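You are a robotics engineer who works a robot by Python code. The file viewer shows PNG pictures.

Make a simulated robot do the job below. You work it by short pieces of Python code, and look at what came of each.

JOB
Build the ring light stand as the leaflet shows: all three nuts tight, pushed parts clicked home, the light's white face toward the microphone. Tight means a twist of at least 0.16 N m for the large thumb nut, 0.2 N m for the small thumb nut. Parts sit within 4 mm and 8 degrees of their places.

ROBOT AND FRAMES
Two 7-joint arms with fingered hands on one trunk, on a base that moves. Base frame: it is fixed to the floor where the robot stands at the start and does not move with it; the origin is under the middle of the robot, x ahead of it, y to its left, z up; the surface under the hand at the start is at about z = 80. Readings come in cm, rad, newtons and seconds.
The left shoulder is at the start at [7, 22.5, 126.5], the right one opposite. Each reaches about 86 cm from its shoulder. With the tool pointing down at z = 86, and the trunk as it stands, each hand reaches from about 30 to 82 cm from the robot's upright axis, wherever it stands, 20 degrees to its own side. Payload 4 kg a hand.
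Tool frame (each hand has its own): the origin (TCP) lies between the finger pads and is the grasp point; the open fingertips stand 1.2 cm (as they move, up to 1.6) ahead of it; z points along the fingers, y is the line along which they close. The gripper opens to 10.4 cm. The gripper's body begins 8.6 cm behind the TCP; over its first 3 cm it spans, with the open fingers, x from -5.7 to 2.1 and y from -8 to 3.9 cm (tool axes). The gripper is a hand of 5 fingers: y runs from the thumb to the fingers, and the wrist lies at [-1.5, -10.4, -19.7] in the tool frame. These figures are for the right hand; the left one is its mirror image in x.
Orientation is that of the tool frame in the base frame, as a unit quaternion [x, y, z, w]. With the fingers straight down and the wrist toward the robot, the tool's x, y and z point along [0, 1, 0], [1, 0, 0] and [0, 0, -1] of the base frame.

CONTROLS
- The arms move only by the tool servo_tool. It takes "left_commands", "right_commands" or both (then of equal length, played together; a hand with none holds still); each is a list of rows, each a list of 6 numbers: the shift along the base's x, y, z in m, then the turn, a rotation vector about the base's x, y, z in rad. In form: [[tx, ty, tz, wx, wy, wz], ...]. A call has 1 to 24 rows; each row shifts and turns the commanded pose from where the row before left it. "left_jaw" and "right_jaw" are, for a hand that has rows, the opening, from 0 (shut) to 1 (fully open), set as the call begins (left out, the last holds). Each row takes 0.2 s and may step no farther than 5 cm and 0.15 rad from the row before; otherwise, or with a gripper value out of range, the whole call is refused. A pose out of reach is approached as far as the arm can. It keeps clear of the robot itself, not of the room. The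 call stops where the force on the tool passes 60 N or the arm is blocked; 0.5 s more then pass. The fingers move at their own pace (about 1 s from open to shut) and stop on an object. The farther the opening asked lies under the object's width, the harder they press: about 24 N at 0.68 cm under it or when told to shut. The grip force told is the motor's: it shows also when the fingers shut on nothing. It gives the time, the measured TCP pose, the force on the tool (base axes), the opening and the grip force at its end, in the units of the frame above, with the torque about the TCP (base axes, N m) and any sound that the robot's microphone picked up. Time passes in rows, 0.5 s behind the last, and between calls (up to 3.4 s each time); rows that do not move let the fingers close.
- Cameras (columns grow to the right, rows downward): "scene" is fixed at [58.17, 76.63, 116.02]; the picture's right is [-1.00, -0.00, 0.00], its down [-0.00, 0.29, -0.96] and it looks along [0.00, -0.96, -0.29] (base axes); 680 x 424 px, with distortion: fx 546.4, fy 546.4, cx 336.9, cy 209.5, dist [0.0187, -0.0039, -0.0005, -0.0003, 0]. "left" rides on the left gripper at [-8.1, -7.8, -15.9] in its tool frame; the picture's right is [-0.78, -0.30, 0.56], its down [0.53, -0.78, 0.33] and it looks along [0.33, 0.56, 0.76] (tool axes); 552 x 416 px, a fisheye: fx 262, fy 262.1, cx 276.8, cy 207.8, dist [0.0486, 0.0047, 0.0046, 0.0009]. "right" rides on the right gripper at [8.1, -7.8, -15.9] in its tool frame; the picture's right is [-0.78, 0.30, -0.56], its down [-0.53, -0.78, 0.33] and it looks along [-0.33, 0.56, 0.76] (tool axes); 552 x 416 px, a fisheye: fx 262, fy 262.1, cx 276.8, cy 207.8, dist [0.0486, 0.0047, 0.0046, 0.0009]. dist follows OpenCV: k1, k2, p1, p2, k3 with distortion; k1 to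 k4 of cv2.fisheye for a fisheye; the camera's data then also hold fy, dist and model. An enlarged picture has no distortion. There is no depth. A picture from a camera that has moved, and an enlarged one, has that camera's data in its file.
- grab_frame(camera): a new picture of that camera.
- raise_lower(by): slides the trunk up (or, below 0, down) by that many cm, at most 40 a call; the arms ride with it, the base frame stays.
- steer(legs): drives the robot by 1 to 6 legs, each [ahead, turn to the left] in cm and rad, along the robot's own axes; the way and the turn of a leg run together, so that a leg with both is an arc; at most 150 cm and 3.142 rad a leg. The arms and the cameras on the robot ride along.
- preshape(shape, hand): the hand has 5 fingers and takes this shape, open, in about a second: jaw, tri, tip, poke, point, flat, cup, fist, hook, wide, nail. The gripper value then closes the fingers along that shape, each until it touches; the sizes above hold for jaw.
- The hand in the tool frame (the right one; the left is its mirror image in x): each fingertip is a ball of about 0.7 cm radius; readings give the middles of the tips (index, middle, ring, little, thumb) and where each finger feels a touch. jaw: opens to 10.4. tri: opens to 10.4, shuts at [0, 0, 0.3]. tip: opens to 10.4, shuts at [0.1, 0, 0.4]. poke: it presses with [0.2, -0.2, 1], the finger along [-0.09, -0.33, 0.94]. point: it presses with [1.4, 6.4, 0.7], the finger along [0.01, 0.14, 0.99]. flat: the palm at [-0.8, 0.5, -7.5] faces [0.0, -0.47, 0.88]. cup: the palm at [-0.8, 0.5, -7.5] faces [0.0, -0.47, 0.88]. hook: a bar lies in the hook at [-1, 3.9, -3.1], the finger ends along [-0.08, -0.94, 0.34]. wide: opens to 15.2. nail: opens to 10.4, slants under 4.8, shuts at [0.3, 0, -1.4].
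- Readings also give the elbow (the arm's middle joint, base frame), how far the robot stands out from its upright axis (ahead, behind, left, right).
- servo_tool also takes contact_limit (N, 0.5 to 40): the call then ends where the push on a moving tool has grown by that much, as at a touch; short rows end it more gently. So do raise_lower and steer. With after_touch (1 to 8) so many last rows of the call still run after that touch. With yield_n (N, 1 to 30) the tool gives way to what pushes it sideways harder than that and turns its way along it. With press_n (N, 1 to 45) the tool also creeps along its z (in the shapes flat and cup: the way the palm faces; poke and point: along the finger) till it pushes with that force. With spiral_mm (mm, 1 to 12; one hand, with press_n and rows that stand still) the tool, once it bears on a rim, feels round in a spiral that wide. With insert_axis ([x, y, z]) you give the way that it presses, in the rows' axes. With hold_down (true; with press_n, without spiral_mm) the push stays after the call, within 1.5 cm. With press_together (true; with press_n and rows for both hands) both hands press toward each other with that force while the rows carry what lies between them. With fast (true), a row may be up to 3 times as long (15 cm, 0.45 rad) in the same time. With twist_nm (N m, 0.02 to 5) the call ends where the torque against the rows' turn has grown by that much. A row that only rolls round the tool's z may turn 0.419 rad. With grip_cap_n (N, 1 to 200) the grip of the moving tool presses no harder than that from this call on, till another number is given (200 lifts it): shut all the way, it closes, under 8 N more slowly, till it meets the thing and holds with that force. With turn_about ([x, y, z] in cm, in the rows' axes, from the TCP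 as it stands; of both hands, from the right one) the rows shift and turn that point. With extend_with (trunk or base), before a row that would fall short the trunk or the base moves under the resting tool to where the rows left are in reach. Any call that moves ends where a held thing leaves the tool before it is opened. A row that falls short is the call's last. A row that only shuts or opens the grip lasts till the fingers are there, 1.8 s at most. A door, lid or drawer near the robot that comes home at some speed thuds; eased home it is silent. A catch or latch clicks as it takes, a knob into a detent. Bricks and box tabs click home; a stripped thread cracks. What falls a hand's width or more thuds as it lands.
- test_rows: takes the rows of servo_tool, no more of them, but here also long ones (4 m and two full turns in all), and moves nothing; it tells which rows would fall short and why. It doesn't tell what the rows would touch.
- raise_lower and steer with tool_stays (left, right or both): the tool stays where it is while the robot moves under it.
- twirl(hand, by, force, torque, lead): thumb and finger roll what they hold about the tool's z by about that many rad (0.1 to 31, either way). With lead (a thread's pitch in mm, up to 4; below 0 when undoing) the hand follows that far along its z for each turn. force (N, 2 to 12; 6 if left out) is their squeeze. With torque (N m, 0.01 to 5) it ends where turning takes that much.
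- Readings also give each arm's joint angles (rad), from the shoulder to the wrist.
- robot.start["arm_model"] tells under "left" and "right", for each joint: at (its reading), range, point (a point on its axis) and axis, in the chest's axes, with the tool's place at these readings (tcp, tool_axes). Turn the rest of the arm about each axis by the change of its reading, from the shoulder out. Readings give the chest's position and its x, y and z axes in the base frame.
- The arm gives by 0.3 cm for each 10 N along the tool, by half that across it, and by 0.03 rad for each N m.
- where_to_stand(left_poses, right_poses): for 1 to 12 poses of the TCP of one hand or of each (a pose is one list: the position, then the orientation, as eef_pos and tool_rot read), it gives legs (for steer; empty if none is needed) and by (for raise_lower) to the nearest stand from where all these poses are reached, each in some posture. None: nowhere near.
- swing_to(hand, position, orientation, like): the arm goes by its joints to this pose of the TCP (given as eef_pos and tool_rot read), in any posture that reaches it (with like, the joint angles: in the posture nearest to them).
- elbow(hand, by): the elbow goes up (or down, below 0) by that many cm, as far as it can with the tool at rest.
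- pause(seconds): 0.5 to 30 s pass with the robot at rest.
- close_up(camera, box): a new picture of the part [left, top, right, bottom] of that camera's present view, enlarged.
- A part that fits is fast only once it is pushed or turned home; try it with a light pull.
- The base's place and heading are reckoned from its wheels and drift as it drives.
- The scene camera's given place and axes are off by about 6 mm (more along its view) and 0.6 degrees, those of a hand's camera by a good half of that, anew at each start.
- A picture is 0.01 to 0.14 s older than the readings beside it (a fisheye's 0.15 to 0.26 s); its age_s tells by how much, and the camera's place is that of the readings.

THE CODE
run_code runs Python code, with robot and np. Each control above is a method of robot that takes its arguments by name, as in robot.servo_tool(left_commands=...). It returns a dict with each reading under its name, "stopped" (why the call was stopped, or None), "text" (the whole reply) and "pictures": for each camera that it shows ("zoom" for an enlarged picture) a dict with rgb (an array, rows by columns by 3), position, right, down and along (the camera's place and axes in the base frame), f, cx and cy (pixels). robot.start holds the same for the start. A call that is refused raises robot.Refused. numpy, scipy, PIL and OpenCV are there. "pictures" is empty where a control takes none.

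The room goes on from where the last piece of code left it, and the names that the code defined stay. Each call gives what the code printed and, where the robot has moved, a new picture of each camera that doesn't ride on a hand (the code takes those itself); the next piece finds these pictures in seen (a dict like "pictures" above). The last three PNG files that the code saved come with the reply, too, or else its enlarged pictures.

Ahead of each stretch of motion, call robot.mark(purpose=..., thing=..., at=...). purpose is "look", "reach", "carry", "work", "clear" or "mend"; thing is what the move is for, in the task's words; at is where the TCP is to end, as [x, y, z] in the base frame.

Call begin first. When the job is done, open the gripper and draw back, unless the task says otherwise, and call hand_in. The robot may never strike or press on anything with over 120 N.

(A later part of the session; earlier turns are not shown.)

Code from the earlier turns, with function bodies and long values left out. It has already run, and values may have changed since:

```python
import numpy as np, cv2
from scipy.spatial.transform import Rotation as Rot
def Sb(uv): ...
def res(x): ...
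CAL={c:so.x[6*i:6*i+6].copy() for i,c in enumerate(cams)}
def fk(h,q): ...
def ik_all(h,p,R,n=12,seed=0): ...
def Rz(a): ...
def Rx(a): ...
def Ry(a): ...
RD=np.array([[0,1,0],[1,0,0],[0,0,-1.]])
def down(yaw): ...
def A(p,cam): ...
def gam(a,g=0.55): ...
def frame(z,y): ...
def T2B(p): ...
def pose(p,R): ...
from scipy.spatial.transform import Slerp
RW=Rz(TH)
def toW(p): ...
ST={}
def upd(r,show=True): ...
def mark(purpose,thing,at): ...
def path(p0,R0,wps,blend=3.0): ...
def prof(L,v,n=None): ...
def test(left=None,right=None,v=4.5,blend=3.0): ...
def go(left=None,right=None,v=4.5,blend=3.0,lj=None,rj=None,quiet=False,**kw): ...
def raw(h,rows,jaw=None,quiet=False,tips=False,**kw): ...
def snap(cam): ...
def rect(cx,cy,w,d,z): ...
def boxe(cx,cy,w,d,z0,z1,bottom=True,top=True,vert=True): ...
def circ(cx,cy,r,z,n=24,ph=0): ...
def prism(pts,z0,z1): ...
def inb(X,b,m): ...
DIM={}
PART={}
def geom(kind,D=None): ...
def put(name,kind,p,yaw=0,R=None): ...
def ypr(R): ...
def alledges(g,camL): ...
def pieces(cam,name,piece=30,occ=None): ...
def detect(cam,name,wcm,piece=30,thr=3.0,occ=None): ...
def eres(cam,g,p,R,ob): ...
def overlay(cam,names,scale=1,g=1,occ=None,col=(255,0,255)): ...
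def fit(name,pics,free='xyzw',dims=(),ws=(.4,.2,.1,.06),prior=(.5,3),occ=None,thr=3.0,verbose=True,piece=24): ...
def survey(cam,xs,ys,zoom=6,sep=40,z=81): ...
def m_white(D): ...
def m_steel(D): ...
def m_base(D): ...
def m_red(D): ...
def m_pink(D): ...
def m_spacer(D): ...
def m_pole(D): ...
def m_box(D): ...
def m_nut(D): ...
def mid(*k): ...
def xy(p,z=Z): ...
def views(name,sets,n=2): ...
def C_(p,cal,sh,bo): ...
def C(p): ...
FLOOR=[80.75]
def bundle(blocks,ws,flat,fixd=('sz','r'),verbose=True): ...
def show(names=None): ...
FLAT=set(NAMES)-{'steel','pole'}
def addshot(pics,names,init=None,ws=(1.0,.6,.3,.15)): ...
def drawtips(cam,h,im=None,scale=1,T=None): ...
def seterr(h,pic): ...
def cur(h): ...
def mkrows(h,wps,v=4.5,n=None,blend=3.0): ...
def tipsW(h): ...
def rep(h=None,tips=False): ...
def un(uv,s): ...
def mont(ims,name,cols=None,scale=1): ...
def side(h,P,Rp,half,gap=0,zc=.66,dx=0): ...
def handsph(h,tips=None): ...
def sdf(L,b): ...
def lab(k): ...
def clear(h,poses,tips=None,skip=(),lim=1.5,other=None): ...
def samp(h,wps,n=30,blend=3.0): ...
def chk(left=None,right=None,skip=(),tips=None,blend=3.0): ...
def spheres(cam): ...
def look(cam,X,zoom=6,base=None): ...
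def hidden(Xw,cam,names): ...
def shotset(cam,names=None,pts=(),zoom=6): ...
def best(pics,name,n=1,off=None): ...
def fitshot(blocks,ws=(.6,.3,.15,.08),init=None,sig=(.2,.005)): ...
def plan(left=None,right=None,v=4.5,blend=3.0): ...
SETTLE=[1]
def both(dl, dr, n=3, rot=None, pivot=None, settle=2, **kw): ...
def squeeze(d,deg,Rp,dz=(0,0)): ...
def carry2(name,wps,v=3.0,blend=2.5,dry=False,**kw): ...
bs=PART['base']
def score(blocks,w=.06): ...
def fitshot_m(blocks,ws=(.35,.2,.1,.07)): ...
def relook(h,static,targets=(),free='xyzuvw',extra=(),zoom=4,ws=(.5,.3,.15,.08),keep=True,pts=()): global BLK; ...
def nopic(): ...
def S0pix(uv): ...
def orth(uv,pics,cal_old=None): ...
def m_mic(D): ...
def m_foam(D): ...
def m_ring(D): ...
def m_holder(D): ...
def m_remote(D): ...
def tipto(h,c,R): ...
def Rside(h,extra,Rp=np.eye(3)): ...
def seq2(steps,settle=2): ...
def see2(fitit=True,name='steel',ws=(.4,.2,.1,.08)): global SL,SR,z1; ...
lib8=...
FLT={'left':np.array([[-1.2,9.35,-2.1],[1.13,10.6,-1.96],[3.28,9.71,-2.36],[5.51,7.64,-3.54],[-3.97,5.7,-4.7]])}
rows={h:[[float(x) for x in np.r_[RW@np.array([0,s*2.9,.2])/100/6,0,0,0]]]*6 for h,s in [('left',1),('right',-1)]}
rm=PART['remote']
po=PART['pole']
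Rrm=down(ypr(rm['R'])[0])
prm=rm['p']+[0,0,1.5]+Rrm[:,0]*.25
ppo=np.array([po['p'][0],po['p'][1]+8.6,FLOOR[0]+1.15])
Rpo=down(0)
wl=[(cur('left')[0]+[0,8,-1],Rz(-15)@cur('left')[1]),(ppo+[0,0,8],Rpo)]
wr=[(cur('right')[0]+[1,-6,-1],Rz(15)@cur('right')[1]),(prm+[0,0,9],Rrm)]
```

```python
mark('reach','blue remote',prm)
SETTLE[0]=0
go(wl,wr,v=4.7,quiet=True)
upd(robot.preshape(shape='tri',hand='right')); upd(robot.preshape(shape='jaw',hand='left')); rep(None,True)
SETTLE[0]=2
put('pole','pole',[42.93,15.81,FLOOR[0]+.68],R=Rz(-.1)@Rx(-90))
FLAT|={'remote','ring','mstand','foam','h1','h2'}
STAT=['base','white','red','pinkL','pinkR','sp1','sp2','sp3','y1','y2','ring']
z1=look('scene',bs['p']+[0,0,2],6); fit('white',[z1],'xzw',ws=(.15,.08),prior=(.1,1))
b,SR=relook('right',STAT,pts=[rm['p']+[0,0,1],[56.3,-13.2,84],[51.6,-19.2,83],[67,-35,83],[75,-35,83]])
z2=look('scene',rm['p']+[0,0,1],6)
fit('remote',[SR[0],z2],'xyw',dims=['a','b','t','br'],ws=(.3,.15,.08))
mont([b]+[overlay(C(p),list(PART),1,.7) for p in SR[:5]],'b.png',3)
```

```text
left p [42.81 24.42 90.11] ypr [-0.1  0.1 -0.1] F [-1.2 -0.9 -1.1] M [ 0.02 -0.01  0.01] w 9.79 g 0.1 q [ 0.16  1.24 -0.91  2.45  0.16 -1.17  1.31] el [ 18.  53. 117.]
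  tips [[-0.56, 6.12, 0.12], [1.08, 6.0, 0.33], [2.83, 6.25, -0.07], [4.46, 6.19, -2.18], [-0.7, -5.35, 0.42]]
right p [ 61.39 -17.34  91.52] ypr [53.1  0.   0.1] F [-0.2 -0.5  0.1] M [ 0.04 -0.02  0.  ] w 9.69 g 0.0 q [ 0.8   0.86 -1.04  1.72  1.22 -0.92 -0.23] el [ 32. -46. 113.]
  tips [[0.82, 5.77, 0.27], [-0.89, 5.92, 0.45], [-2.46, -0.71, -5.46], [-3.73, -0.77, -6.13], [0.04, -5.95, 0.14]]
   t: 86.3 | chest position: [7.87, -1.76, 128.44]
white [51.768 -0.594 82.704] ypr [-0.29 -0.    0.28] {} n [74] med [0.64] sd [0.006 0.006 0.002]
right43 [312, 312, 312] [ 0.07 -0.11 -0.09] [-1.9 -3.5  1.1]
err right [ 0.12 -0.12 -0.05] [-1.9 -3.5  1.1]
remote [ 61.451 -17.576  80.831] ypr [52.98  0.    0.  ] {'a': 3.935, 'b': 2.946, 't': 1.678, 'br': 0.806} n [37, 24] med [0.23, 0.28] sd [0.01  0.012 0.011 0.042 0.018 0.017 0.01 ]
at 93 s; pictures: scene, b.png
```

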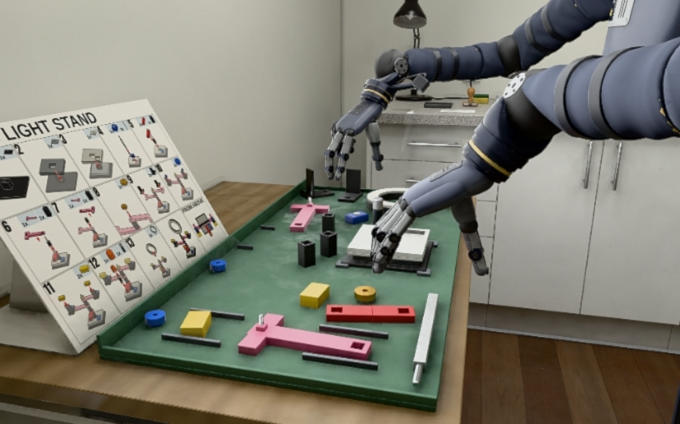

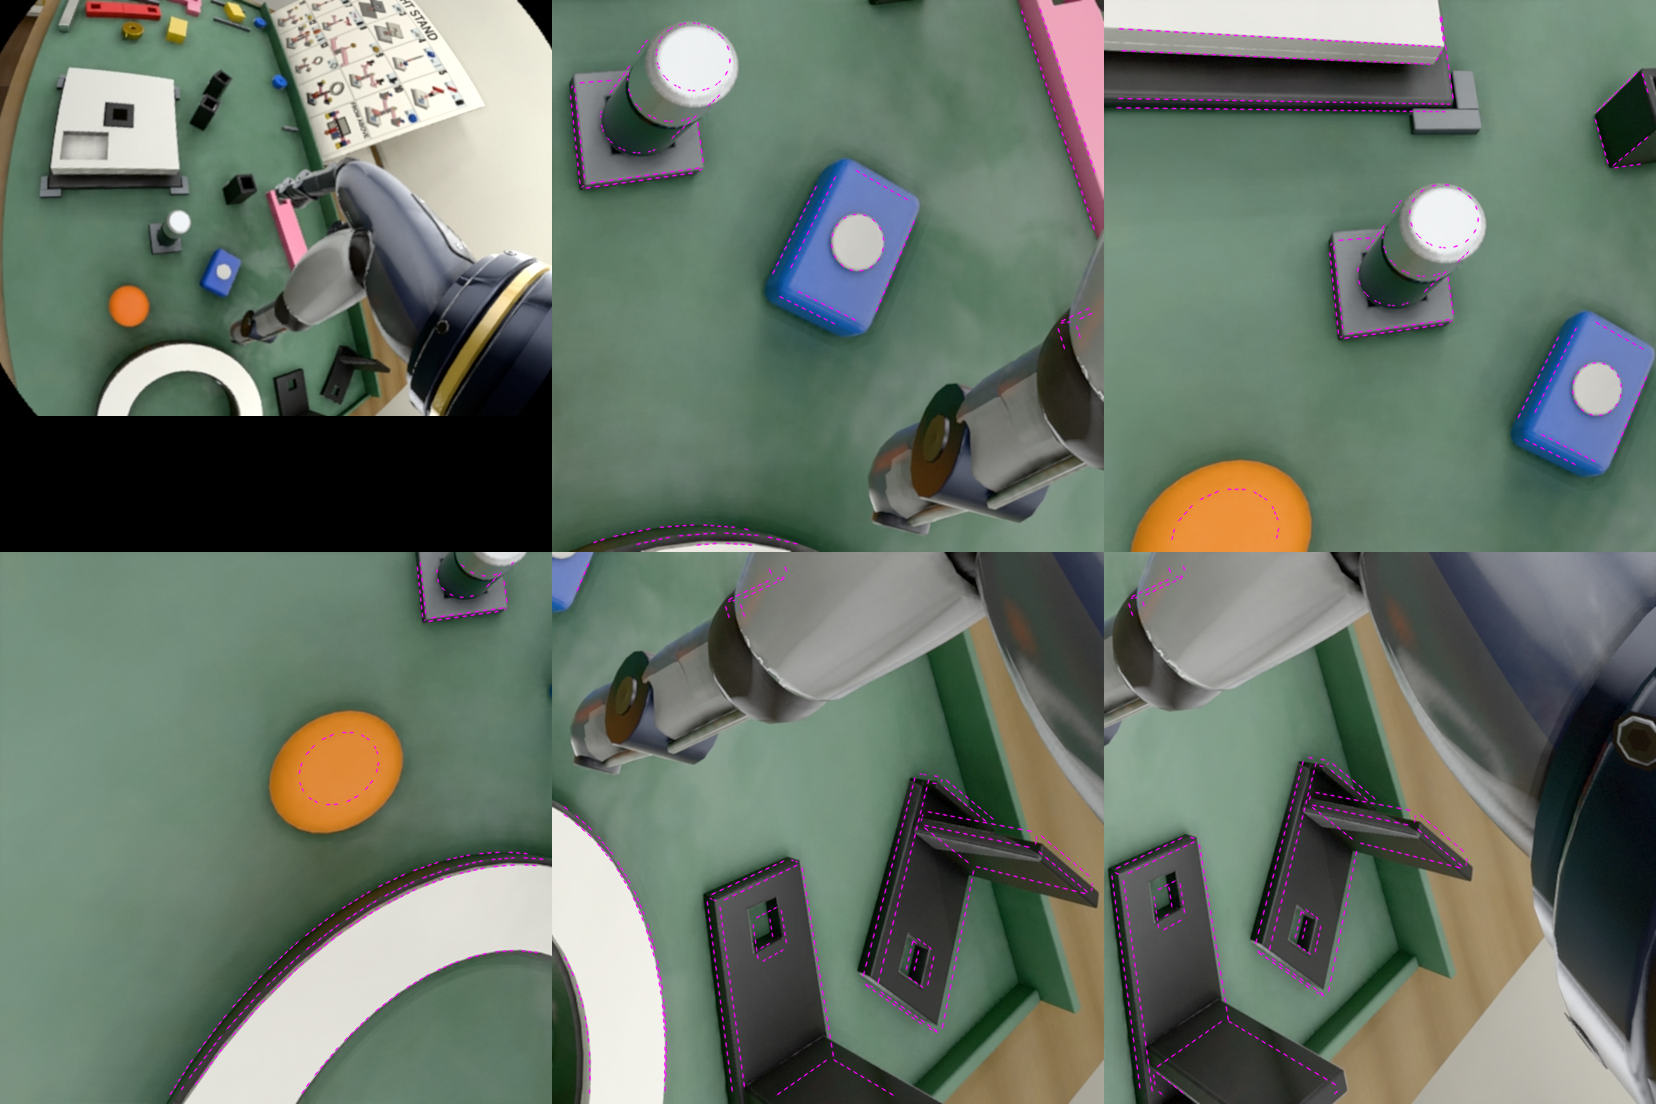

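```python
DIM['remote']['a']=4.3; rm['p'][:2]=[61.48,-17.53]; rm['R']=Rz(53)
upd(robot.pause(seconds=.5))
po=PART['pole']
b,SL=relook('left',STAT,pts=[po['p']+[0,y,0] for y in (2,10,19)])
fit('pole',SL[:3]+[look('scene',po['p']+[0,y,0],6) for y in (3,17)],'xyzw',dims=['a','t','r','sz'],ws=(.3,.15,.08))
Rrm=down(53); prm=rm['p']+[0,0,1.5]+Rrm[:,0]*.15
ppo=po['p']+po['R']@[0,0,8.6]; ppo[2]=FLOOR[0]+1.17; Rpo=down(ypr(po['R'])[0])
mont([b]+[overlay(C(p),list(PART),1,.7) for p in SL[:3]],'b.png',4,.8)
tl=np.array([[-.6,2.6,.35],[1.1,2.6,.4],[2.75,2.7,0],[4.3,2.7,-1.3],[0,-2.6,.3]]); clear('left',[(ppo,Rpo)],tl)
tr=ST['right']['tips'].copy(); tr[[0,1,4],1]=[3.7,3.7,-3.7]; clear('right',[(prm,Rrm)],tr)
```

```text
left44 [295, 295, 257] [ 0.08 -0.19 -0.25] [ 2.2 -4.4 -1.9]
err left [ 0.16 -0.17 -0.2 ] [ 2.2 -4.4 -1.9]
pole [42.883 15.799 81.474] ypr [ -0.15   0.   -90.  ] {'a': 1.348, 't': 18.542, 'r': 0.379, 'sz': 21.6} n [39, 68, 34, 39, 41] med [0.37, 0.28, 0.24, 0.5, 0.32] sd [0.006 0.018 0.015 0.    0.003 0.028 0.006 0.3  ]
clear left {'red': (0.15, 'index8', 0), 'pole': (1.18, 'thumb8', 0), 'floor': (0.07, 'middle8', 0), 'rail2': (0.44, 'ring7', 0)}
clear right {'remote': (0.88, 'thumb8', 0), 'floor': (0.35, 'middle8', 0)}
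at 102 s; pictures: scene, b.png
```

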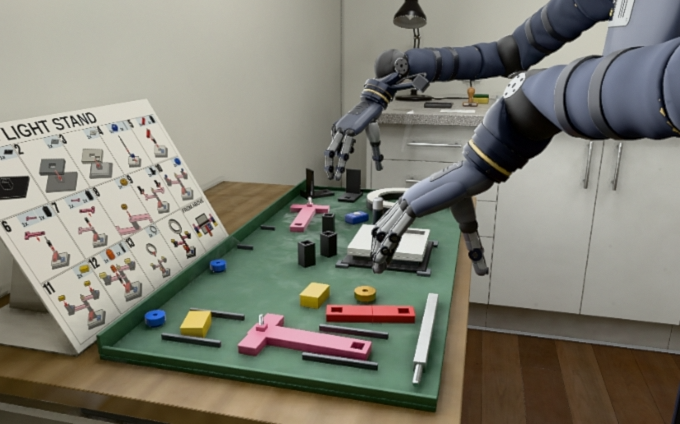

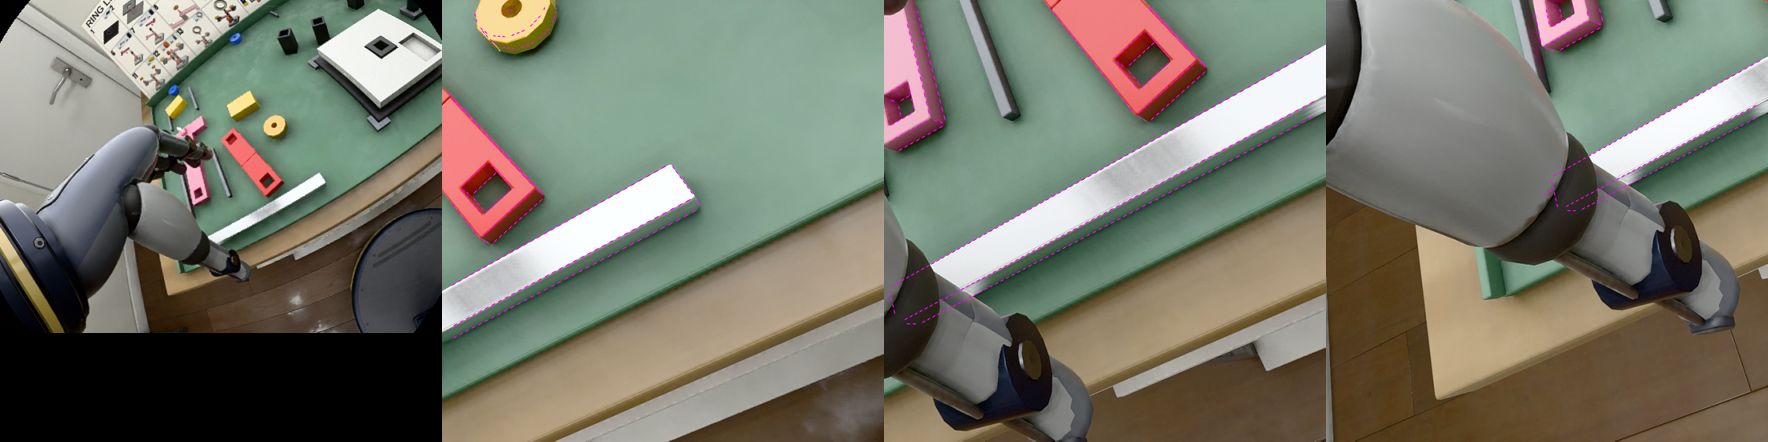

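```python
ppo=po['p']+po['R']@[0,0,9.3]; ppo[2]=FLOOR[0]+1.2
mark('reach','blue remote and pole',prm)
go([(ppo+[0,0,3],Rpo),(ppo,Rpo)],[(prm+[0,0,3],Rrm),(prm,Rrm)],v=2.0,lj=3.0/10.4,rj=5.8/10.4,quiet=True); rep(None,True)
print((tipsW('right')-rm['p'])@rm['R']); print(tipsW('left')-po['p'])
zr=look('right',rm['p']+[0,0,1],4); zr['shot']=SR[0]['shot']; zl=look('left',ppo,4); zl['shot']=SL[0]['shot']
mont([drawtips(C(zr),'right',overlay(C(zr),['remote'],1,.7)),drawtips(C(zl),'left',overlay(C(zl),['pole','red'],1,.7))],'b.png')
```

```text
left p [42.95 25.05 81.97] ypr [-0.4  0.1  0.2] F [0.2 0.1 0. ] M [-0.01 -0.   -0.01] w 3.07 g 0.0 q [ 0.09  1.12 -1.    2.22 -0.02 -1.02  1.33] el [ 17.  52. 113.]
  tips [[-0.55, 2.2, 0.35], [1.06, 2.14, 0.41], [2.77, 2.37, -0.09], [4.24, 2.51, -1.17], [0.05, -2.33, 0.3]]
right p [ 61.41 -17.39  82.32] ypr [53.2 -0.1 -0.1] F [ 0.2 -0.4  1.4] M [-0.02 -0.    0.04] w 5.72 g 0.1 q [ 0.67  0.77 -1.08  1.53  1.19 -0.74 -0.37] el [ 32. -44. 110.]
  tips [[0.87, 3.6, 0.36], [-0.96, 3.6, 0.38], [-2.46, -0.71, -5.46], [-3.64, -0.82, -6.22], [0.0, -3.64, 0.32]]
   t: 104.0 | left_mean force: [0.25, -0.21, 0.17] | right_mean force: [-0.07, 0.2, -0.13] | left joints allow a turn about the tool's z of: [0.698, -1.745] | right joints allow a turn about the tool's z of: [2.793, -2.618] | chest position: [7.87, -1.79, 128.65]
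[[ 3.669  1.018  1.128]
 [ 3.674 -0.812  1.111]
 [-0.641 -2.316  6.946]
 [-0.749 -3.496  7.708]
 [-3.569  0.128  1.159]]
[[ 2.263  8.684  0.137]
 [ 2.213 10.295  0.084]
 [ 2.455 12.001  0.591]
 [ 2.605 13.466  1.677]
 [-2.263  9.312  0.196]]
at 104 s; pictures: scene, b.png
```

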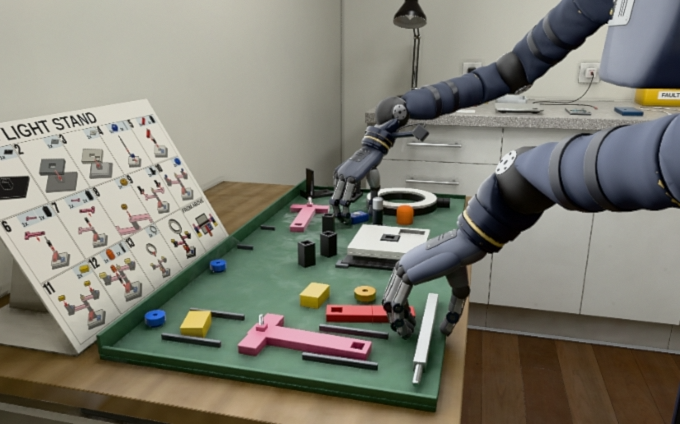

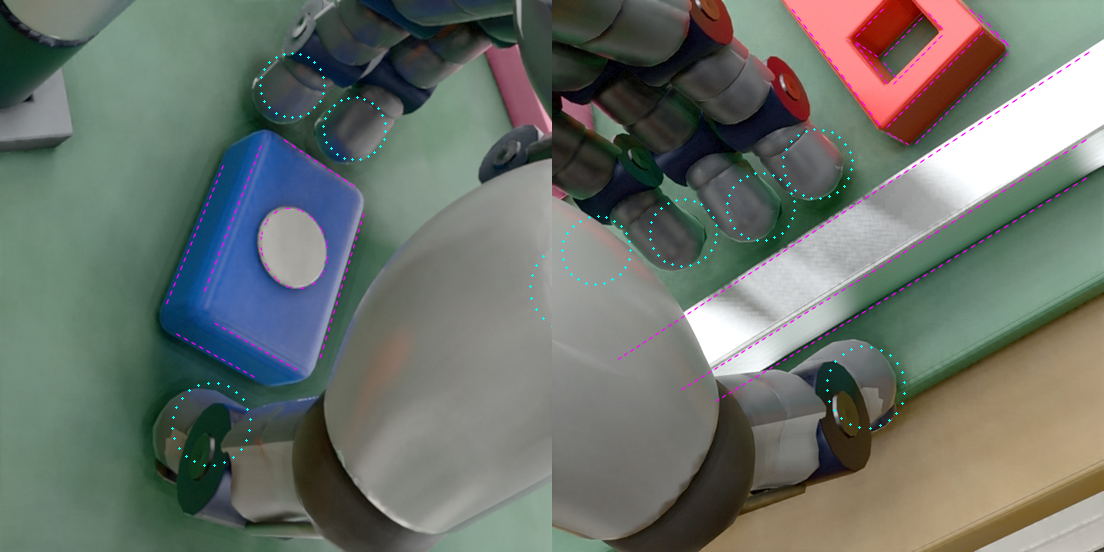

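```python
CAL['left'][:2]+=[.21,-.04]; CAL['right'][:2]+=[.09,-.04]; LAST={}
Z6=[[0.]*6]
upd(robot.servo_tool(left_commands=Z6,right_commands=Z6,left_jaw=0,right_jaw=0)); rep(None,True)
HELD={}
def attach(h,name):
    p,R=cur(h); pt=PART[name]; HELD[h]=(name,(pt['p']-p)@R,R.T@pt['R'])
def sync(h):
    name,a,Q=HELD[h]; p,R=cur(h); PART[name]['p']=p+R@a; PART[name]['R']=R@Q
def tool(h,P,Rp):
    name,a,Q=HELD[h]; R=Rp@Q.T; return np.array(P,float)-R@a,R
b,SR=relook('right',STAT,pts=[rm['p']+[0,0,1]],keep=False); fit('remote',[SR[0]],'xyw',ws=(.3,.15,.08)); attach('right','remote')
wh=PART['white']; pk=wh['p']+wh['R']@[DIM['white']['px'],DIM['white']['py'],DIM['white']['pz']]; print(pk,HELD['right'][1])
Rk=Rz(ypr(wh['R'])[0])
wr=[tool('right',rm['p']+[0,0,8],Rz(48)),tool('right',pk+[1,-1,6],Rk),tool('right',pk+[0,0,1.8],Rk)]
chk(None,wr,skip=['remote']); test(None,wr); nopic()
```

```text
left p [42.96 25.07 81.99] ypr [-0.4  0.1  0.2] F [-0.5 -0.1 -0.2] M [ 0.01 -0.03  0.  ] w 0.79 g 24.2 q [ 0.09  1.12 -0.99  2.22 -0.02 -1.02  1.33] el [ 17.  52. 113.]
  tips [[-0.8, 1.15, 0.4], [1.05, 1.05, 0.42], [2.77, 0.88, 0.05], [4.25, 0.72, -1.23], [-0.16, -1.17, 0.22]]
right p [ 61.41 -17.39  82.33] ypr [53.2 -0.1 -0.1] F [-0.3 -0.3  0.8] M [ 0.03 -0.    0.02] w 3.39 g 24.0 q [ 0.67  0.77 -1.08  1.53  1.19 -0.74 -0.37] el [ 32. -44. 110.]
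  tips [[0.81, 2.59, 0.38], [-0.87, 2.6, 0.43], [-2.57, -0.67, -6.17], [-3.6, -0.79, -6.66], [0.02, -2.68, 0.26]]
   t: 105.7 | left_mean force: [0.28, 0.0, 0.15] | left_touch: [[-0.77, 0.81, 0.45], [0.99, 0.54, 0.43], [2.71, 0.37, 0.06], -, [-0.03, -0.73, 0.35]] | right_mean force: [-0.2, 0.08, 0.13] | right_touch: [[0.76, 2.23, 0.37], [-0.99, 2.12, 0.35], -, -, [0.08, -2.18, 0.35]] | left joints allow a turn about the tool's z of: [0.698, -1.745] | right joints allow a turn about the tool's z of: [2.793, -2.618] | chest position: [7.88, -1.77, 128.65]
right45 [207, 79] [ 0.02 -0.2  -0.31] [-1.6 -3.3  0.4]
err right [ 0.07 -0.22 -0.28] [-1.6 -3.3  0.4]
remote [ 61.292 -17.78   80.831] ypr [51.67  0.    0.  ] {} n [40] med [0.37] sd [0.006 0.007 0.006]
[48.539 -4.402 83.142] [-0.122 -0.28   1.271]
clear right {'white': (1.18, 'middle8', 29), 'base': (1.4, 'index8', 29), 'floor': (0.15, 'middle8', 0)}
13 rows: every row is in reach
right fingertips at the last pose, as now bent (base frame): [[49.1, -15.0, 86.0], [48.7, -16.7, 86.0], [45.1, -17.6, 92.6], [44.8, -18.6, 93.1], [43.7, -14.7, 86.1]]
at 106 s; pictures: scene
```

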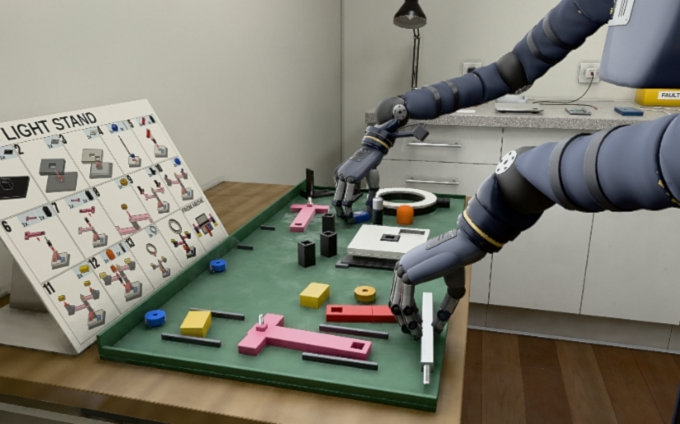

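```python
CAL['right'][:3]+=[-.02,-.12,.11]; LAST={}
b,SR=relook('right',STAT,pts=[rm['p']+[0,0,1]],keep=False); fit('remote',[SR[0]],'xyw',ws=(.3,.15,.08)); attach('right','remote'); print(HELD['right'][1])
wr=[tool('right',rm['p']+[0,0,9],Rz(45)),tool('right',pk+[1,-1,7],Rk),tool('right',pk+[0,0,1.6],Rk)]
mark('carry','blue remote',tool('right',pk,Rk)[0])
go(None,wr,v=3.5); sync('right')
z1=look('scene',pk+[0,0,1.5],6)
b,SR=relook('right',STAT,pts=[rm['p']+[0,0,0]],keep=False,zoom=4); sync('right'); show(['remote'])
fit('white',[z1,SR[0]]+best(SR,'white'),'xyw',ws=(.15,.08),prior=(.1,1))
fit('remote',[SR[0],z1],'xyzw',ws=(.3,.15,.08))
mont([overlay(C(p),['remote','white'],1.3,.8) for p in [z1,SR[0]]],'b.png')
```

```text
right46 [209, 90] [-0.04 -0.34 -0.26] [-1.4 -3.5  0.5]
err right [ 0.01 -0.36 -0.22] [-1.4 -3.5  0.5]
remote [ 61.292 -17.776  80.831] ypr [51.65  0.    0.  ] {} n [40] med [0.36] sd [0.006 0.007 0.007]
[-0.081 -0.132  1.324]
right p [48.61 -4.33 86.06] ypr [ 1.6 -0.3  0.2] F [-0.4  0.2 -0.1] M [-0.04 -0.02 -0.02] w 3.35 g 23.7 q [ 0.43  0.45 -1.18  2.07 -0.03 -1.56  1.2 ] el [ 29. -35. 101.]
   t: 109.1 | left_mean force: [-0.06, -0.38, 0.46] | left_touch: [[-0.55, 0.83, 0.46], [0.99, 0.63, 0.39], [2.69, 0.38, 0.05], -, [-0.05, -0.67, 0.18]] | right_mean force: [-0.2, 0.03, 0.12] | right_touch: [[0.83, 2.18, 0.47], [-0.84, 2.24, 0.37], -, -, [0.02, -2.15, 0.26]] | right joints allow a turn about the tool's z of: [1.047, -4.538] | chest position: [7.79, -2.02, 128.43]
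right47 [257, 257, 123] [-0.07 -0.24 -0.04] [-3.   1.3 -3.9]
err right [-0.12 -0.32 -0.03] [-3.   1.3 -3.9]
remote [48.35 -4.38 84.93] [-0.1  0.1  0.1]
white [51.782 -0.595 82.704] ypr [-0.35 -0.    0.28] {} n [56, 38, 58] med [0.8, 0.31, 0.21] sd [0.003 0.003 0.001]
remote [48.45  -4.454 84.754] ypr [0.51 0.14 0.13] {} n [42, 30] med [0.57, 0.28] sd [0.009 0.008 0.008 0.006]
at 109 s; pictures: scene, b.png
```

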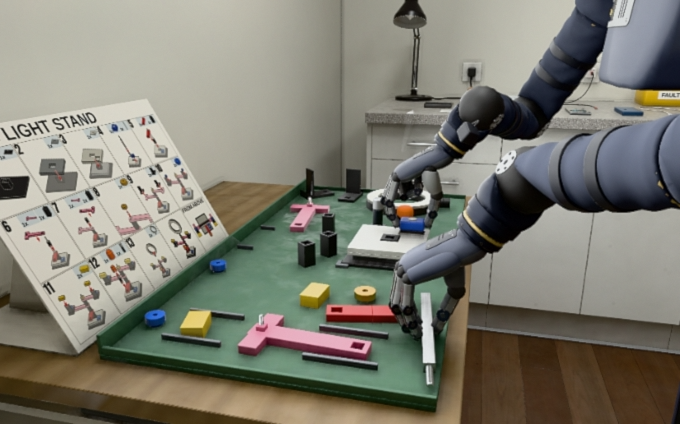

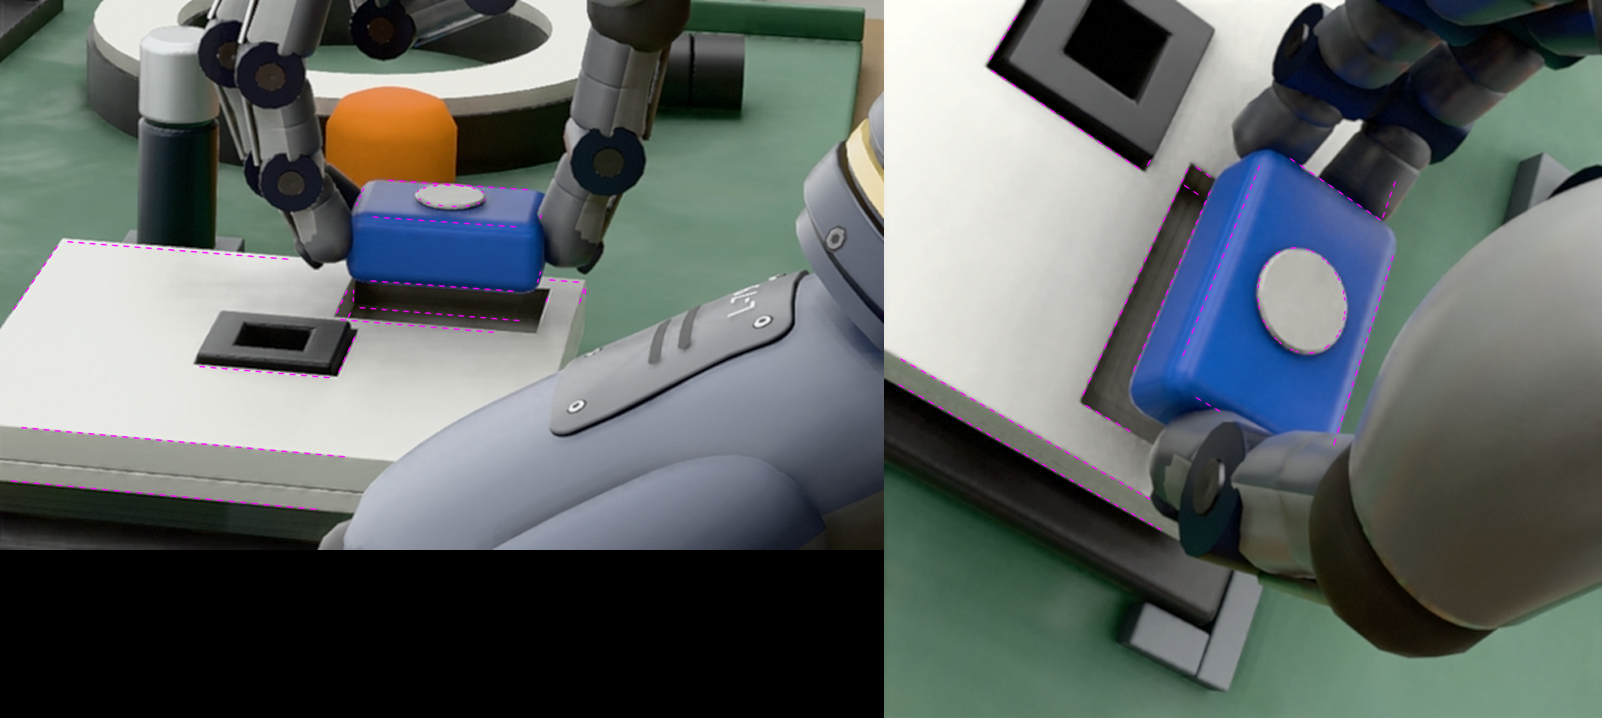

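```python
attach('right','remote'); pk=wh['p']+wh['R']@[DIM['white']['px'],DIM['white']['py'],DIM['white']['pz']]
z0=cur('right')[0][2]
go(None,[tool('right',pk+[0,0,1.15],Rk),tool('right',pk+[0,0,-.1],Rk)],v=.5,blend=.1,contact_limit=5); sync('right'); print('down',z0-cur('right')[0][2])
z1=look('scene',pk+[0,0,1.5],6); zr=look('right',pk+[0,0,1],4); zr['shot']=SR[0]['shot']
fit('remote',[z1,zr],'xyzw',ws=(.2,.1,.08))
mont([overlay(C(p),['remote','white'],1,.8) for p in [z1,zr]],'b.png')
```

```text
right p [48.54 -4.35 85.17] ypr [0.4 0.  0.1] F [0.3 0.4 0.6] M [ 0.02  0.01 -0.01] w 3.35 g 24.0 q [ 0.42  0.44 -1.18  2.04 -0.05 -1.54  1.22] el [ 28. -35. 101.]
   t: 110.6 | left_touch: [[-0.59, 0.66, 0.45], [1.08, 0.44, 0.45], [2.72, 0.44, 0.08], -, [0.16, -0.75, 0.3]] | right_touch: [[0.83, 2.14, 0.51], [-0.96, 2.08, 0.35], -, -, [0.02, -2.3, 0.23]] | right joints allow a turn about the tool's z of: [1.047, -4.538] | chest position: [7.77, -2.02, 128.43] | stopped in row 5 (right hand): the force on the tool changed by as much as was asked; the commanded pose now lies on the row's line, as far along as the tool got
down 1.0799999999999983
remote [48.546 -4.491 83.726] ypr [-0.11  0.14  0.13] {} n [25, 42] med [0.52, 0.73] sd [0.013 0.008 0.011 0.006]
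at 111 s; pictures: scene, b.png
```

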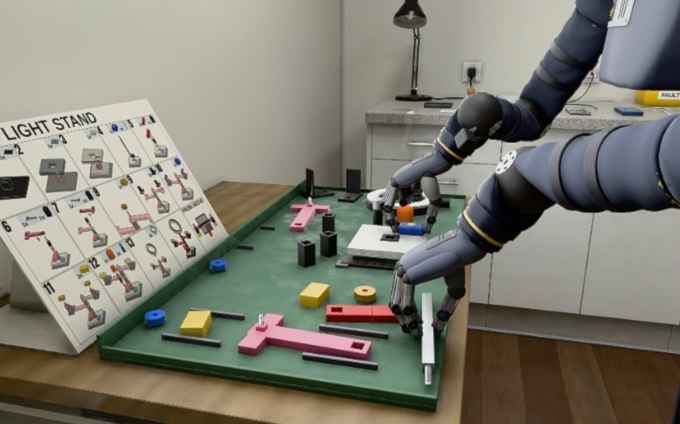

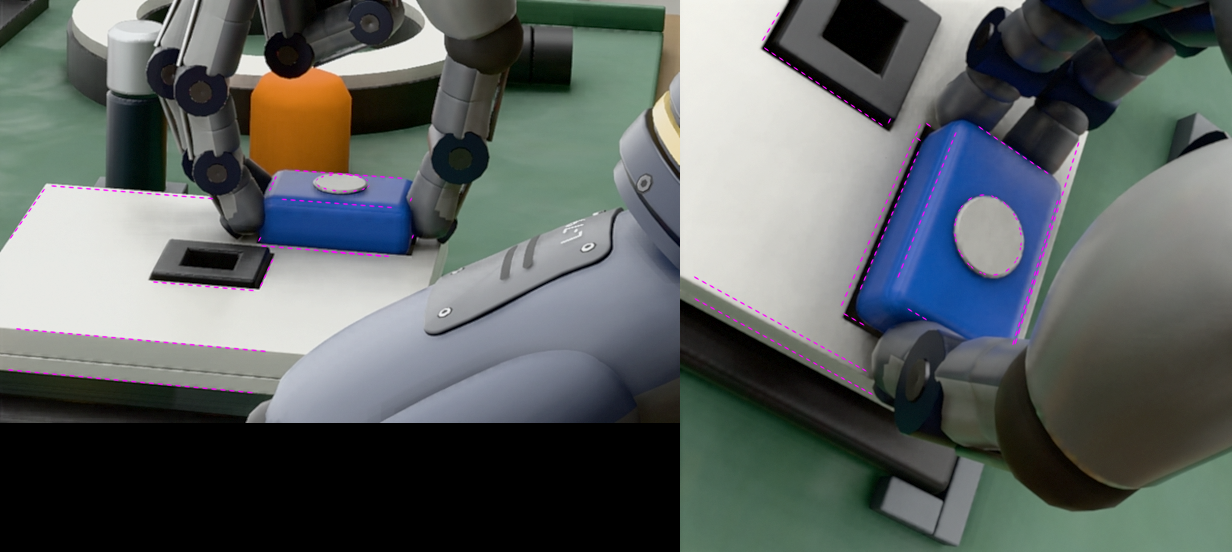

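```python
mark('clear','blue remote',cur('right')[0]+[0,0,1])
raw('right',[[0,0,.05],[0,0,.3],[0,0,.5],[0,0,0]],jaw=5.6/10.4,tips=True); del HELD['right']
rm['p']=pk.copy()
z1=look('scene',pk+[0,0,1.5],6); b,SR=relook('right',STAT,pts=[pk+[0,0,1]],keep=False)
fit('remote',[z1,SR[0]],'xyzuvw',ws=(.3,.15,.08)); print(pk)
mont([overlay(C(p),['remote','white'],1,.8) for p in [z1,SR[0]]],'b.png')
```

```text
right p [48.47 -4.36 85.96] ypr [0.4 0.  0.1] F [-0.1 -0.   0.2] M [ 0.02  0.01 -0.01] w 5.67 g 0.0 q [ 0.42  0.44 -1.17  2.07 -0.04 -1.57  1.21] el [ 28. -35. 101.]
  tips [[0.91, 3.48, 0.35], [-0.73, 3.56, 0.43], [-2.5, -0.7, -5.65], [-3.66, -0.79, -6.21], [0.01, -3.55, 0.35]]
   t: 112.4 | left_touch: [[-0.52, 0.65, 0.47], [1.11, 0.53, 0.41], [2.7, 0.37, 0.16], -, [0.05, -0.7, 0.32]] | right joints allow a turn about the tool's z of: [0.873, -4.538] | chest position: [7.78, -2.02, 128.43]
right48 [253, 253, 107] [ 0.01 -0.21 -0.35] [-3.2  0.6 -1.5]
err right [-0.01 -0.28 -0.33] [-3.2  0.6 -1.5]
remote [48.517 -4.37  83.213] ypr [-0.13  0.28 -0.79] {} n [25, 38] med [0.4, 0.22] sd [0.015 0.016 0.015 0.007 0.007 0.006]
[48.549 -4.4   83.142]
at 112 s; pictures: scene, b.png
```

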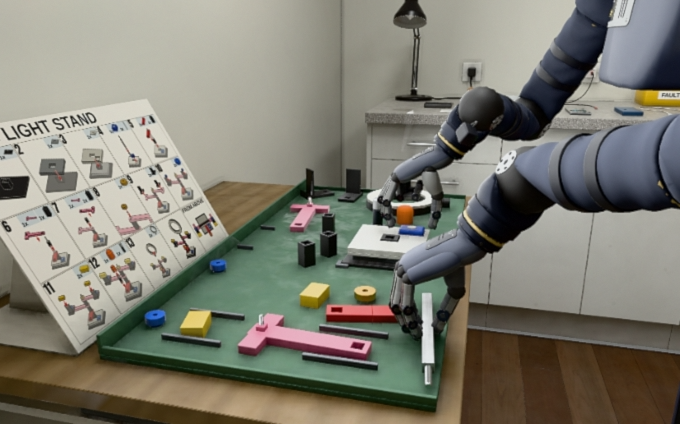

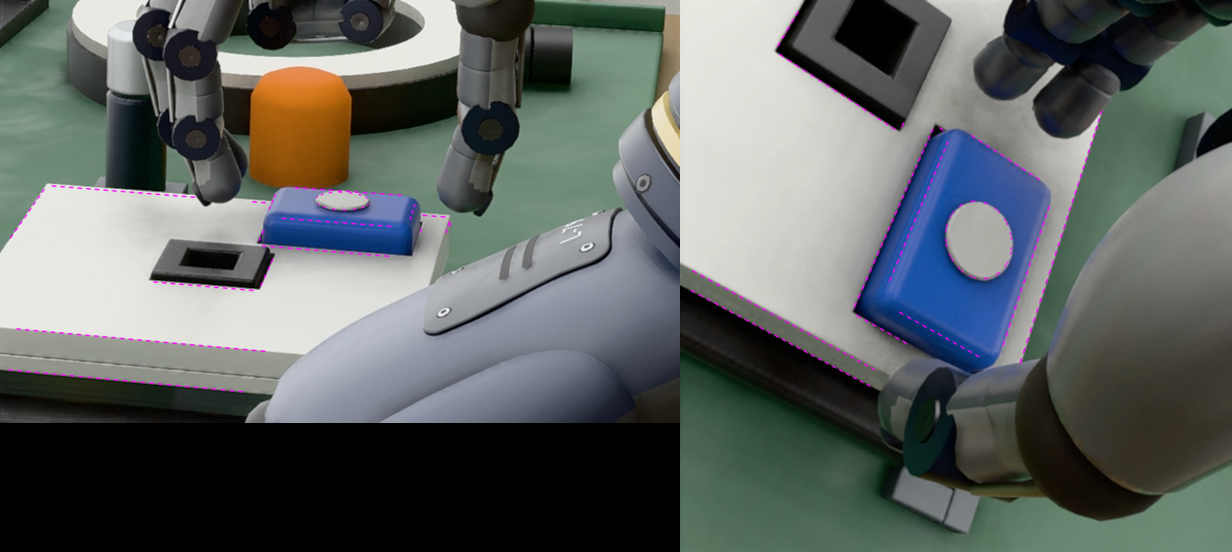

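```python
mark('work','blue remote',rm['p']+[0,0,2.8])
raw('right',[[0,0,.6],[0.03,0,.2],[0,0,0]],jaw=2.1/10.4,quiet=True)
print((tipsW('right')-rm['p'])[[0,1,4]])
raw('right',[[0,0,0]]*8,press_n=16,tips=True)
print((tipsW('right')-rm['p'])[[0,1,4]])
z1=look('scene',pk+[0,0,1.5],6); mont([overlay(C(z1),['remote','white'],1,.8)],'b.png')
```

```text
[[ 1.694  0.961  2.923]
 [ 1.881 -0.818  2.921]
 [-1.287 -0.029  3.071]]
right p [48.87 -4.38 85.77] ypr [0.2 0.  0.4] F [-1.1 -1.3 16.2] M [0.02 0.39 0.03] w 2.0 g 0.0 q [ 0.42  0.44 -1.16  2.06 -0.04 -1.56  1.2 ] el [ 28. -35. 101.]
  tips [[0.82, 1.87, 0.33], [-0.92, 1.74, 0.39], [-2.54, -0.71, -5.48], [-3.57, -0.79, -6.11], [-0.06, -1.82, 0.28]]
   t: 115.6 | left_mean force: [-0.12, 0.18, 0.0] | left_touch: [[-0.51, 0.68, 0.34], [1.08, 0.44, 0.41], [2.75, 0.37, 0.05], -, [0.05, -0.76, 0.37]] | right_mean force: [-1.02, -1.07, 12.89] | right_touch: [-, -, -, -, [0.22, -2.15, 1.13]] | right joints allow a turn about the tool's z of: [1.047, -4.538] | chest position: [7.69, -1.83, 128.33]
[[ 2.215  0.819  2.237]
 [ 2.092 -0.921  2.165]
 [-1.471 -0.077  2.282]]
at 116 s; pictures: scene, b.png
```

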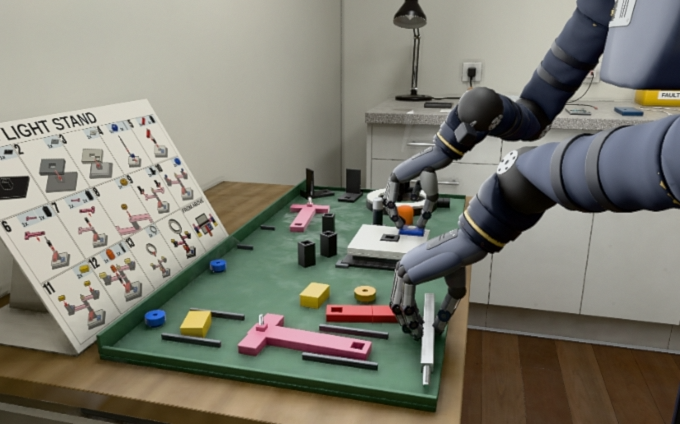

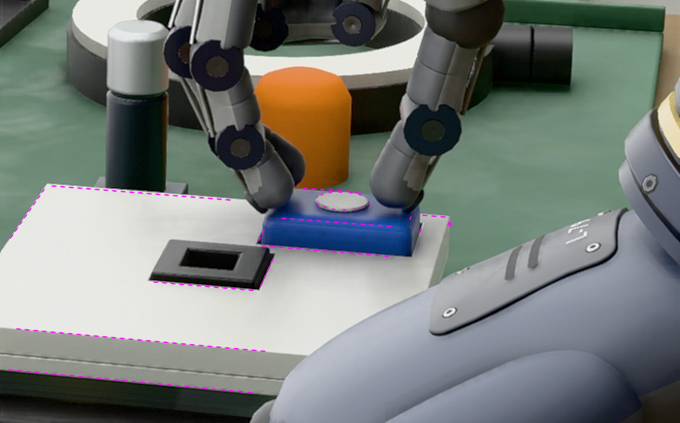

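```python
STAT=['base','white','red','pinkL','pinkR','sp1','sp2','sp3','y1','y2','ring']
b,SL=relook('left',STAT,pts=[po['p']+[0,y,0] for y in (2,9,19)],keep=False)
zs=[look('scene',po['p']+[0,y,0],6) for y in (2,18)]
p,R=cur('left'); Q=Rz(5); po['R']=Q@po['R']; po['p']=p+Q@(po['p']-p)
fit('pole',SL[:3]+zs,'xyzuvw',ws=(.6,.4,.2,.1,.08),prior=(1,5)); attach('left','pole'); print(HELD['left'][1],HELD['left'][2])
mont([overlay(C(p),['pole'],1,.7) for p in SL[:2]+zs],'b.png',4,.75)
```

```text
left49 [117, 117] [ 0.04 -0.09 -0.16] [ 0.5 -2.2  0.6]
err left [ 0.06 -0.08 -0.14] [ 0.5 -2.2  0.6]
pole [43.446 15.87  81.621] ypr [  4.38   3.25 -90.77] {} n [46, 44, 4, 24, 38] med [0.14, 0.27, 0.72, 1.38, 0.95] sd [0.008 0.013 0.016 0.002 0.004 0.001]
[-9.415  0.674  0.495] [[ 0.08  -0.021  0.997]
 [ 0.995 -0.052 -0.081]
 [ 0.053  0.998  0.016]]
at 116 s; pictures: b.png
```

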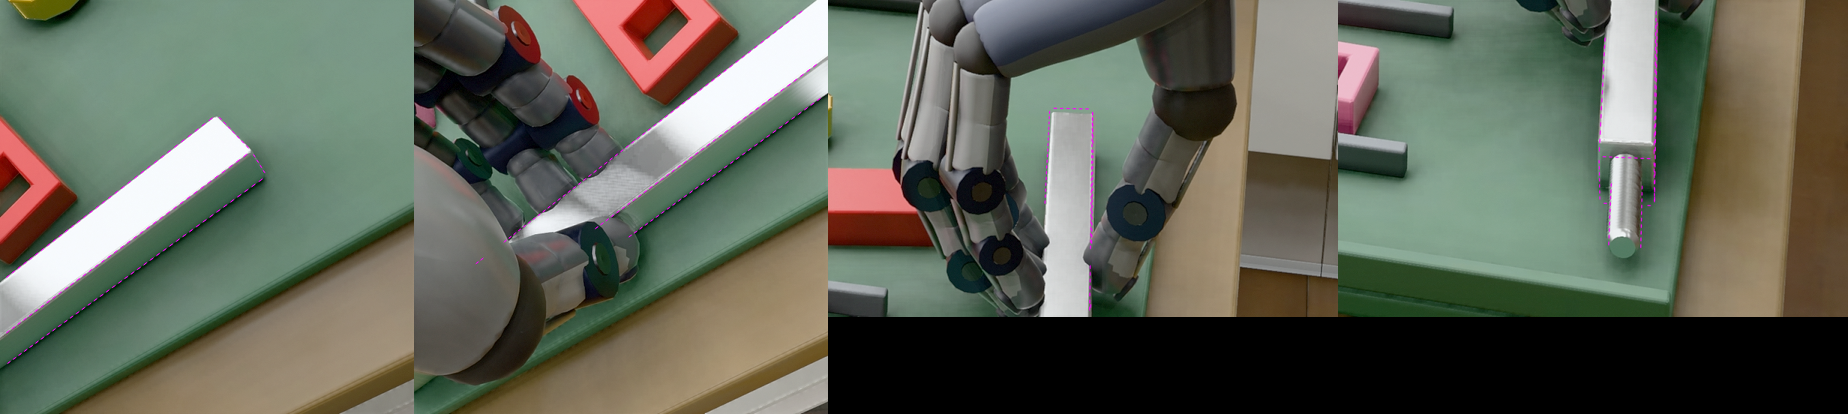

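```python
po['R']=Rz(4.3)@Rx(-90); po['p'][2]=FLOOR[0]+.68; attach('left','pole')
_hs=handsph
def handsph2(h,tips=None):
    S=_hs(h,tips)
    if h in HELD:
        name,a,Q=HELD[h]; E=geom(PART[name]['kind'])[0]; X=np.concatenate([E[:,0]+(E[:,1]-E[:,0])*t for t in np.linspace(0,1,8)])
        if PART[name]['kind']=='pole': X=np.r_[X,[[0,0,21.9]]]
        S=np.r_[S,np.c_[a+X@Q.T,np.zeros(len(X))]]
    return S
src=lib8[lib8.index('def lab'):lib8.index('def samp')].replace("['cuff','wrist','cam','camarm'][k-65])","['cuff','wrist','cam','camarm','held'][min(k-65,4)])").replace("S=handsph(h,tips)","S=handsph2(h,tips)").replace("So=handsph(o)","So=handsph2(o)").replace("if n in skip: continue","if n in skip or n in [v[0] for v in HELD.values()]: continue")
exec(src)
def spgrip(name,k=0,al=35,zc=2.7,h='right'):
    pt=PART[name]; y=ypr(pt['R'])[0]+k*90; s=1 if h=='right' else -1
    R=Rz(y)@Rx(al*s)@RD; return pt['p']+[0,0,zc]-R@[0,0,.38],R
psp,Rsp=spgrip('sp3'); print(psp,Rsp[:,2])
Rpt=Rz(ypr(bs['R'])[0]-90); top=bs['p']+[0,0,3.38]
p,R=cur('left'); pt_,Rt_=tool('left',top+[0,0,1.6],Rpt)
wl=[(p+[0,0,9],R),(np.array([48,12,99]),Slerp([0,1],Rot.from_matrix([R,Rt_]))(.7).as_matrix()),(pt_+[0,0,3],Rt_),(pt_,Rt_)]
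p2,R2=cur('right')
wr=[(p2+[0,-1,6],R2),(psp+[-3,-4,10],Rsp),(psp+[0,0,6],Rsp)]
chk(wl,wr); test(wl,wr)
tr=ST['right']['tips'].copy(); tr[[0,1,4],1]=[2.7,2.7,-2.7]; clear('right',[(psp,Rsp)],tr,other=[(pt_,Rt_)])
```

```text
[65.151 -8.905 83.842] [-0.057  0.571 -0.819]
clear left {'red': (1.29, 'held', 0), 'floor': (0.01, 'held', 0)}
clear right {'white': (0.77, 'middle8', 0), 'base': (1.21, 'index8', 0), 'remote': (-0.14, 'middle8', 0)}
22 rows: left hand would fall short: row 5, 6 (row 5: joint 4 at its end (1 is at the shoulder); short by 0.5 cm and 0.035 rad; the last pose is in reach with the trunk moved by 5.0 cm; with extend_with the robot looks for a place from which the rows are in reach)
left fingertips at the last pose, as now bent (base frame): [[49.7, -13.7, 94.8], [49.7, -13.8, 96.4], [49.3, -13.7, 98.1], [48.2, -13.4, 99.6], [50.2, -11.4, 95.6]]
right fingertips at the last pose, as now bent (base frame): [[63.1, -22.6, 89.6], [62.8, -24.1, 88.5], [59.8, -28.4, 92.5], [59.6, -29.7, 92.4], [59.5, -23.0, 89.1]]
clear right {'sp3': (0.88, 'thumb8', 0), 'floor': (1.47, 'middle8', 0)}
at 116 s; pictures: scene
```

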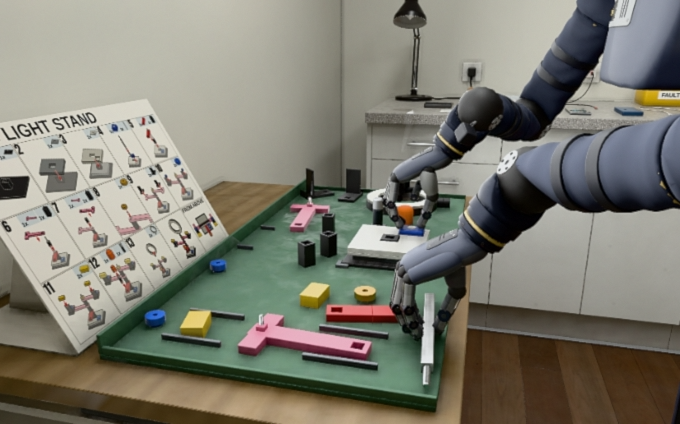

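```python
wl=[(p+[1.5,0,4],R),(p+[7,-2,10],Slerp([0,1],Rot.from_matrix([R,Rt_]))(.15).as_matrix()),(np.array([54,10,99]),Slerp([0,1],Rot.from_matrix([R,Rt_]))(.7).as_matrix()),(pt_+[0,0,3],Rt_),(pt_,Rt_)]
chk(wl,wr,blend=2); r=test(wl,wr,blend=2,v=4)
if 'every row' in r['text']:
    mark('carry','pole',pt_-[0,0,4])
    go(wl,wr,v=4,blend=2,rj=4/10.4); sync('left')
    z1=look('scene',top+[0,0,2],6); z2=look('scene',top+[0,0,18],5)
    bl,SL=relook('left',STAT,pts=[top+[0,0,1.5]],keep=False); sync('left'); br,SR=relook('right',STAT,pts=[top+[0,0,1.5],top+[0,0,9]],keep=False)
    show(['pole'])
    mont([bl,br,overlay(C(z2),['pole'],1,.7)]+[overlay(C(p),['pole','base','white'],1,.7) for p in [z1,SL[0],SR[0]]],'b.png',3)
```

```text
clear left {'red': (1.29, 'held', 0), 'floor': (0.01, 'held', 0)}
clear right {'white': (0.77, 'middle8', 0), 'base': (1.21, 'index8', 0), 'remote': (-0.14, 'middle8', 0)}
24 rows: every row is in reach
left fingertips at the last pose, as now bent (base frame): [[49.8, -13.7, 94.8], [49.8, -13.8, 96.4], [49.4, -13.7, 98.1], [48.2, -13.3, 99.6], [50.2, -11.4, 95.6]]
right fingertips at the last pose, as now bent (base frame): [[63.2, -22.7, 89.5], [62.9, -24.2, 88.5], [59.9, -28.5, 92.4], [59.6, -29.8, 92.4], [59.5, -23.1, 89.0]]
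left p [51.18 -0.84 95.13] ypr [-90.    4.7  90.1] F [ 0.4 -0.  -0.9] M [ 0.   -0.02  0.01] w 0.72 g 24.3 q [ 0.54  0.61 -1.63  2.03 -1.12 -0.89  0.1 ] el [ 29.  40. 104.]
right p [64.96 -8.93 88.98] ypr [ 5.7 -0.2 34.6] F [ 0.1 -1.   0.1] M [ 0.02  0.01 -0.01] w 4.19 g 0.1 q [ 0.53  0.62 -0.8   1.62  0.88 -0.74  0.74] el [ 31. -40. 105.]
   t: 120.5 | left_mean force: [-0.55, 0.41, -0.96] | left_touch: [[-0.48, 0.71, 0.42], [1.08, 0.47, 0.34], [2.77, 0.39, 0.08], -, [0.09, -0.83, 0.35]] | right_mean force: [-0.02, 0.18, 0.11] | left joints allow a turn about the tool's z of: [1.745, -2.967] | right joints allow a turn about the tool's z of: [2.793, -0.349] | chest position: [7.85, -1.89, 128.29]
left50 [72, 67, 58] [-0.04 -0.27 -0.09] [-1.8 -4.1 -2.1]
err left [-0.09 -0.29 -0.02] [-1.8 -4.1 -2.1]
right51 [233, 233, 104] [-0.05 -0.29 -0.16] [-0.2  0.2  0.7]
err right [-0.06 -0.29 -0.16] [-0.2  0.2  0.7]
pole [51.66 -0.98 85.81] [-90.3   0.    0. ]
at 121 s; pictures: scene, b.png
```

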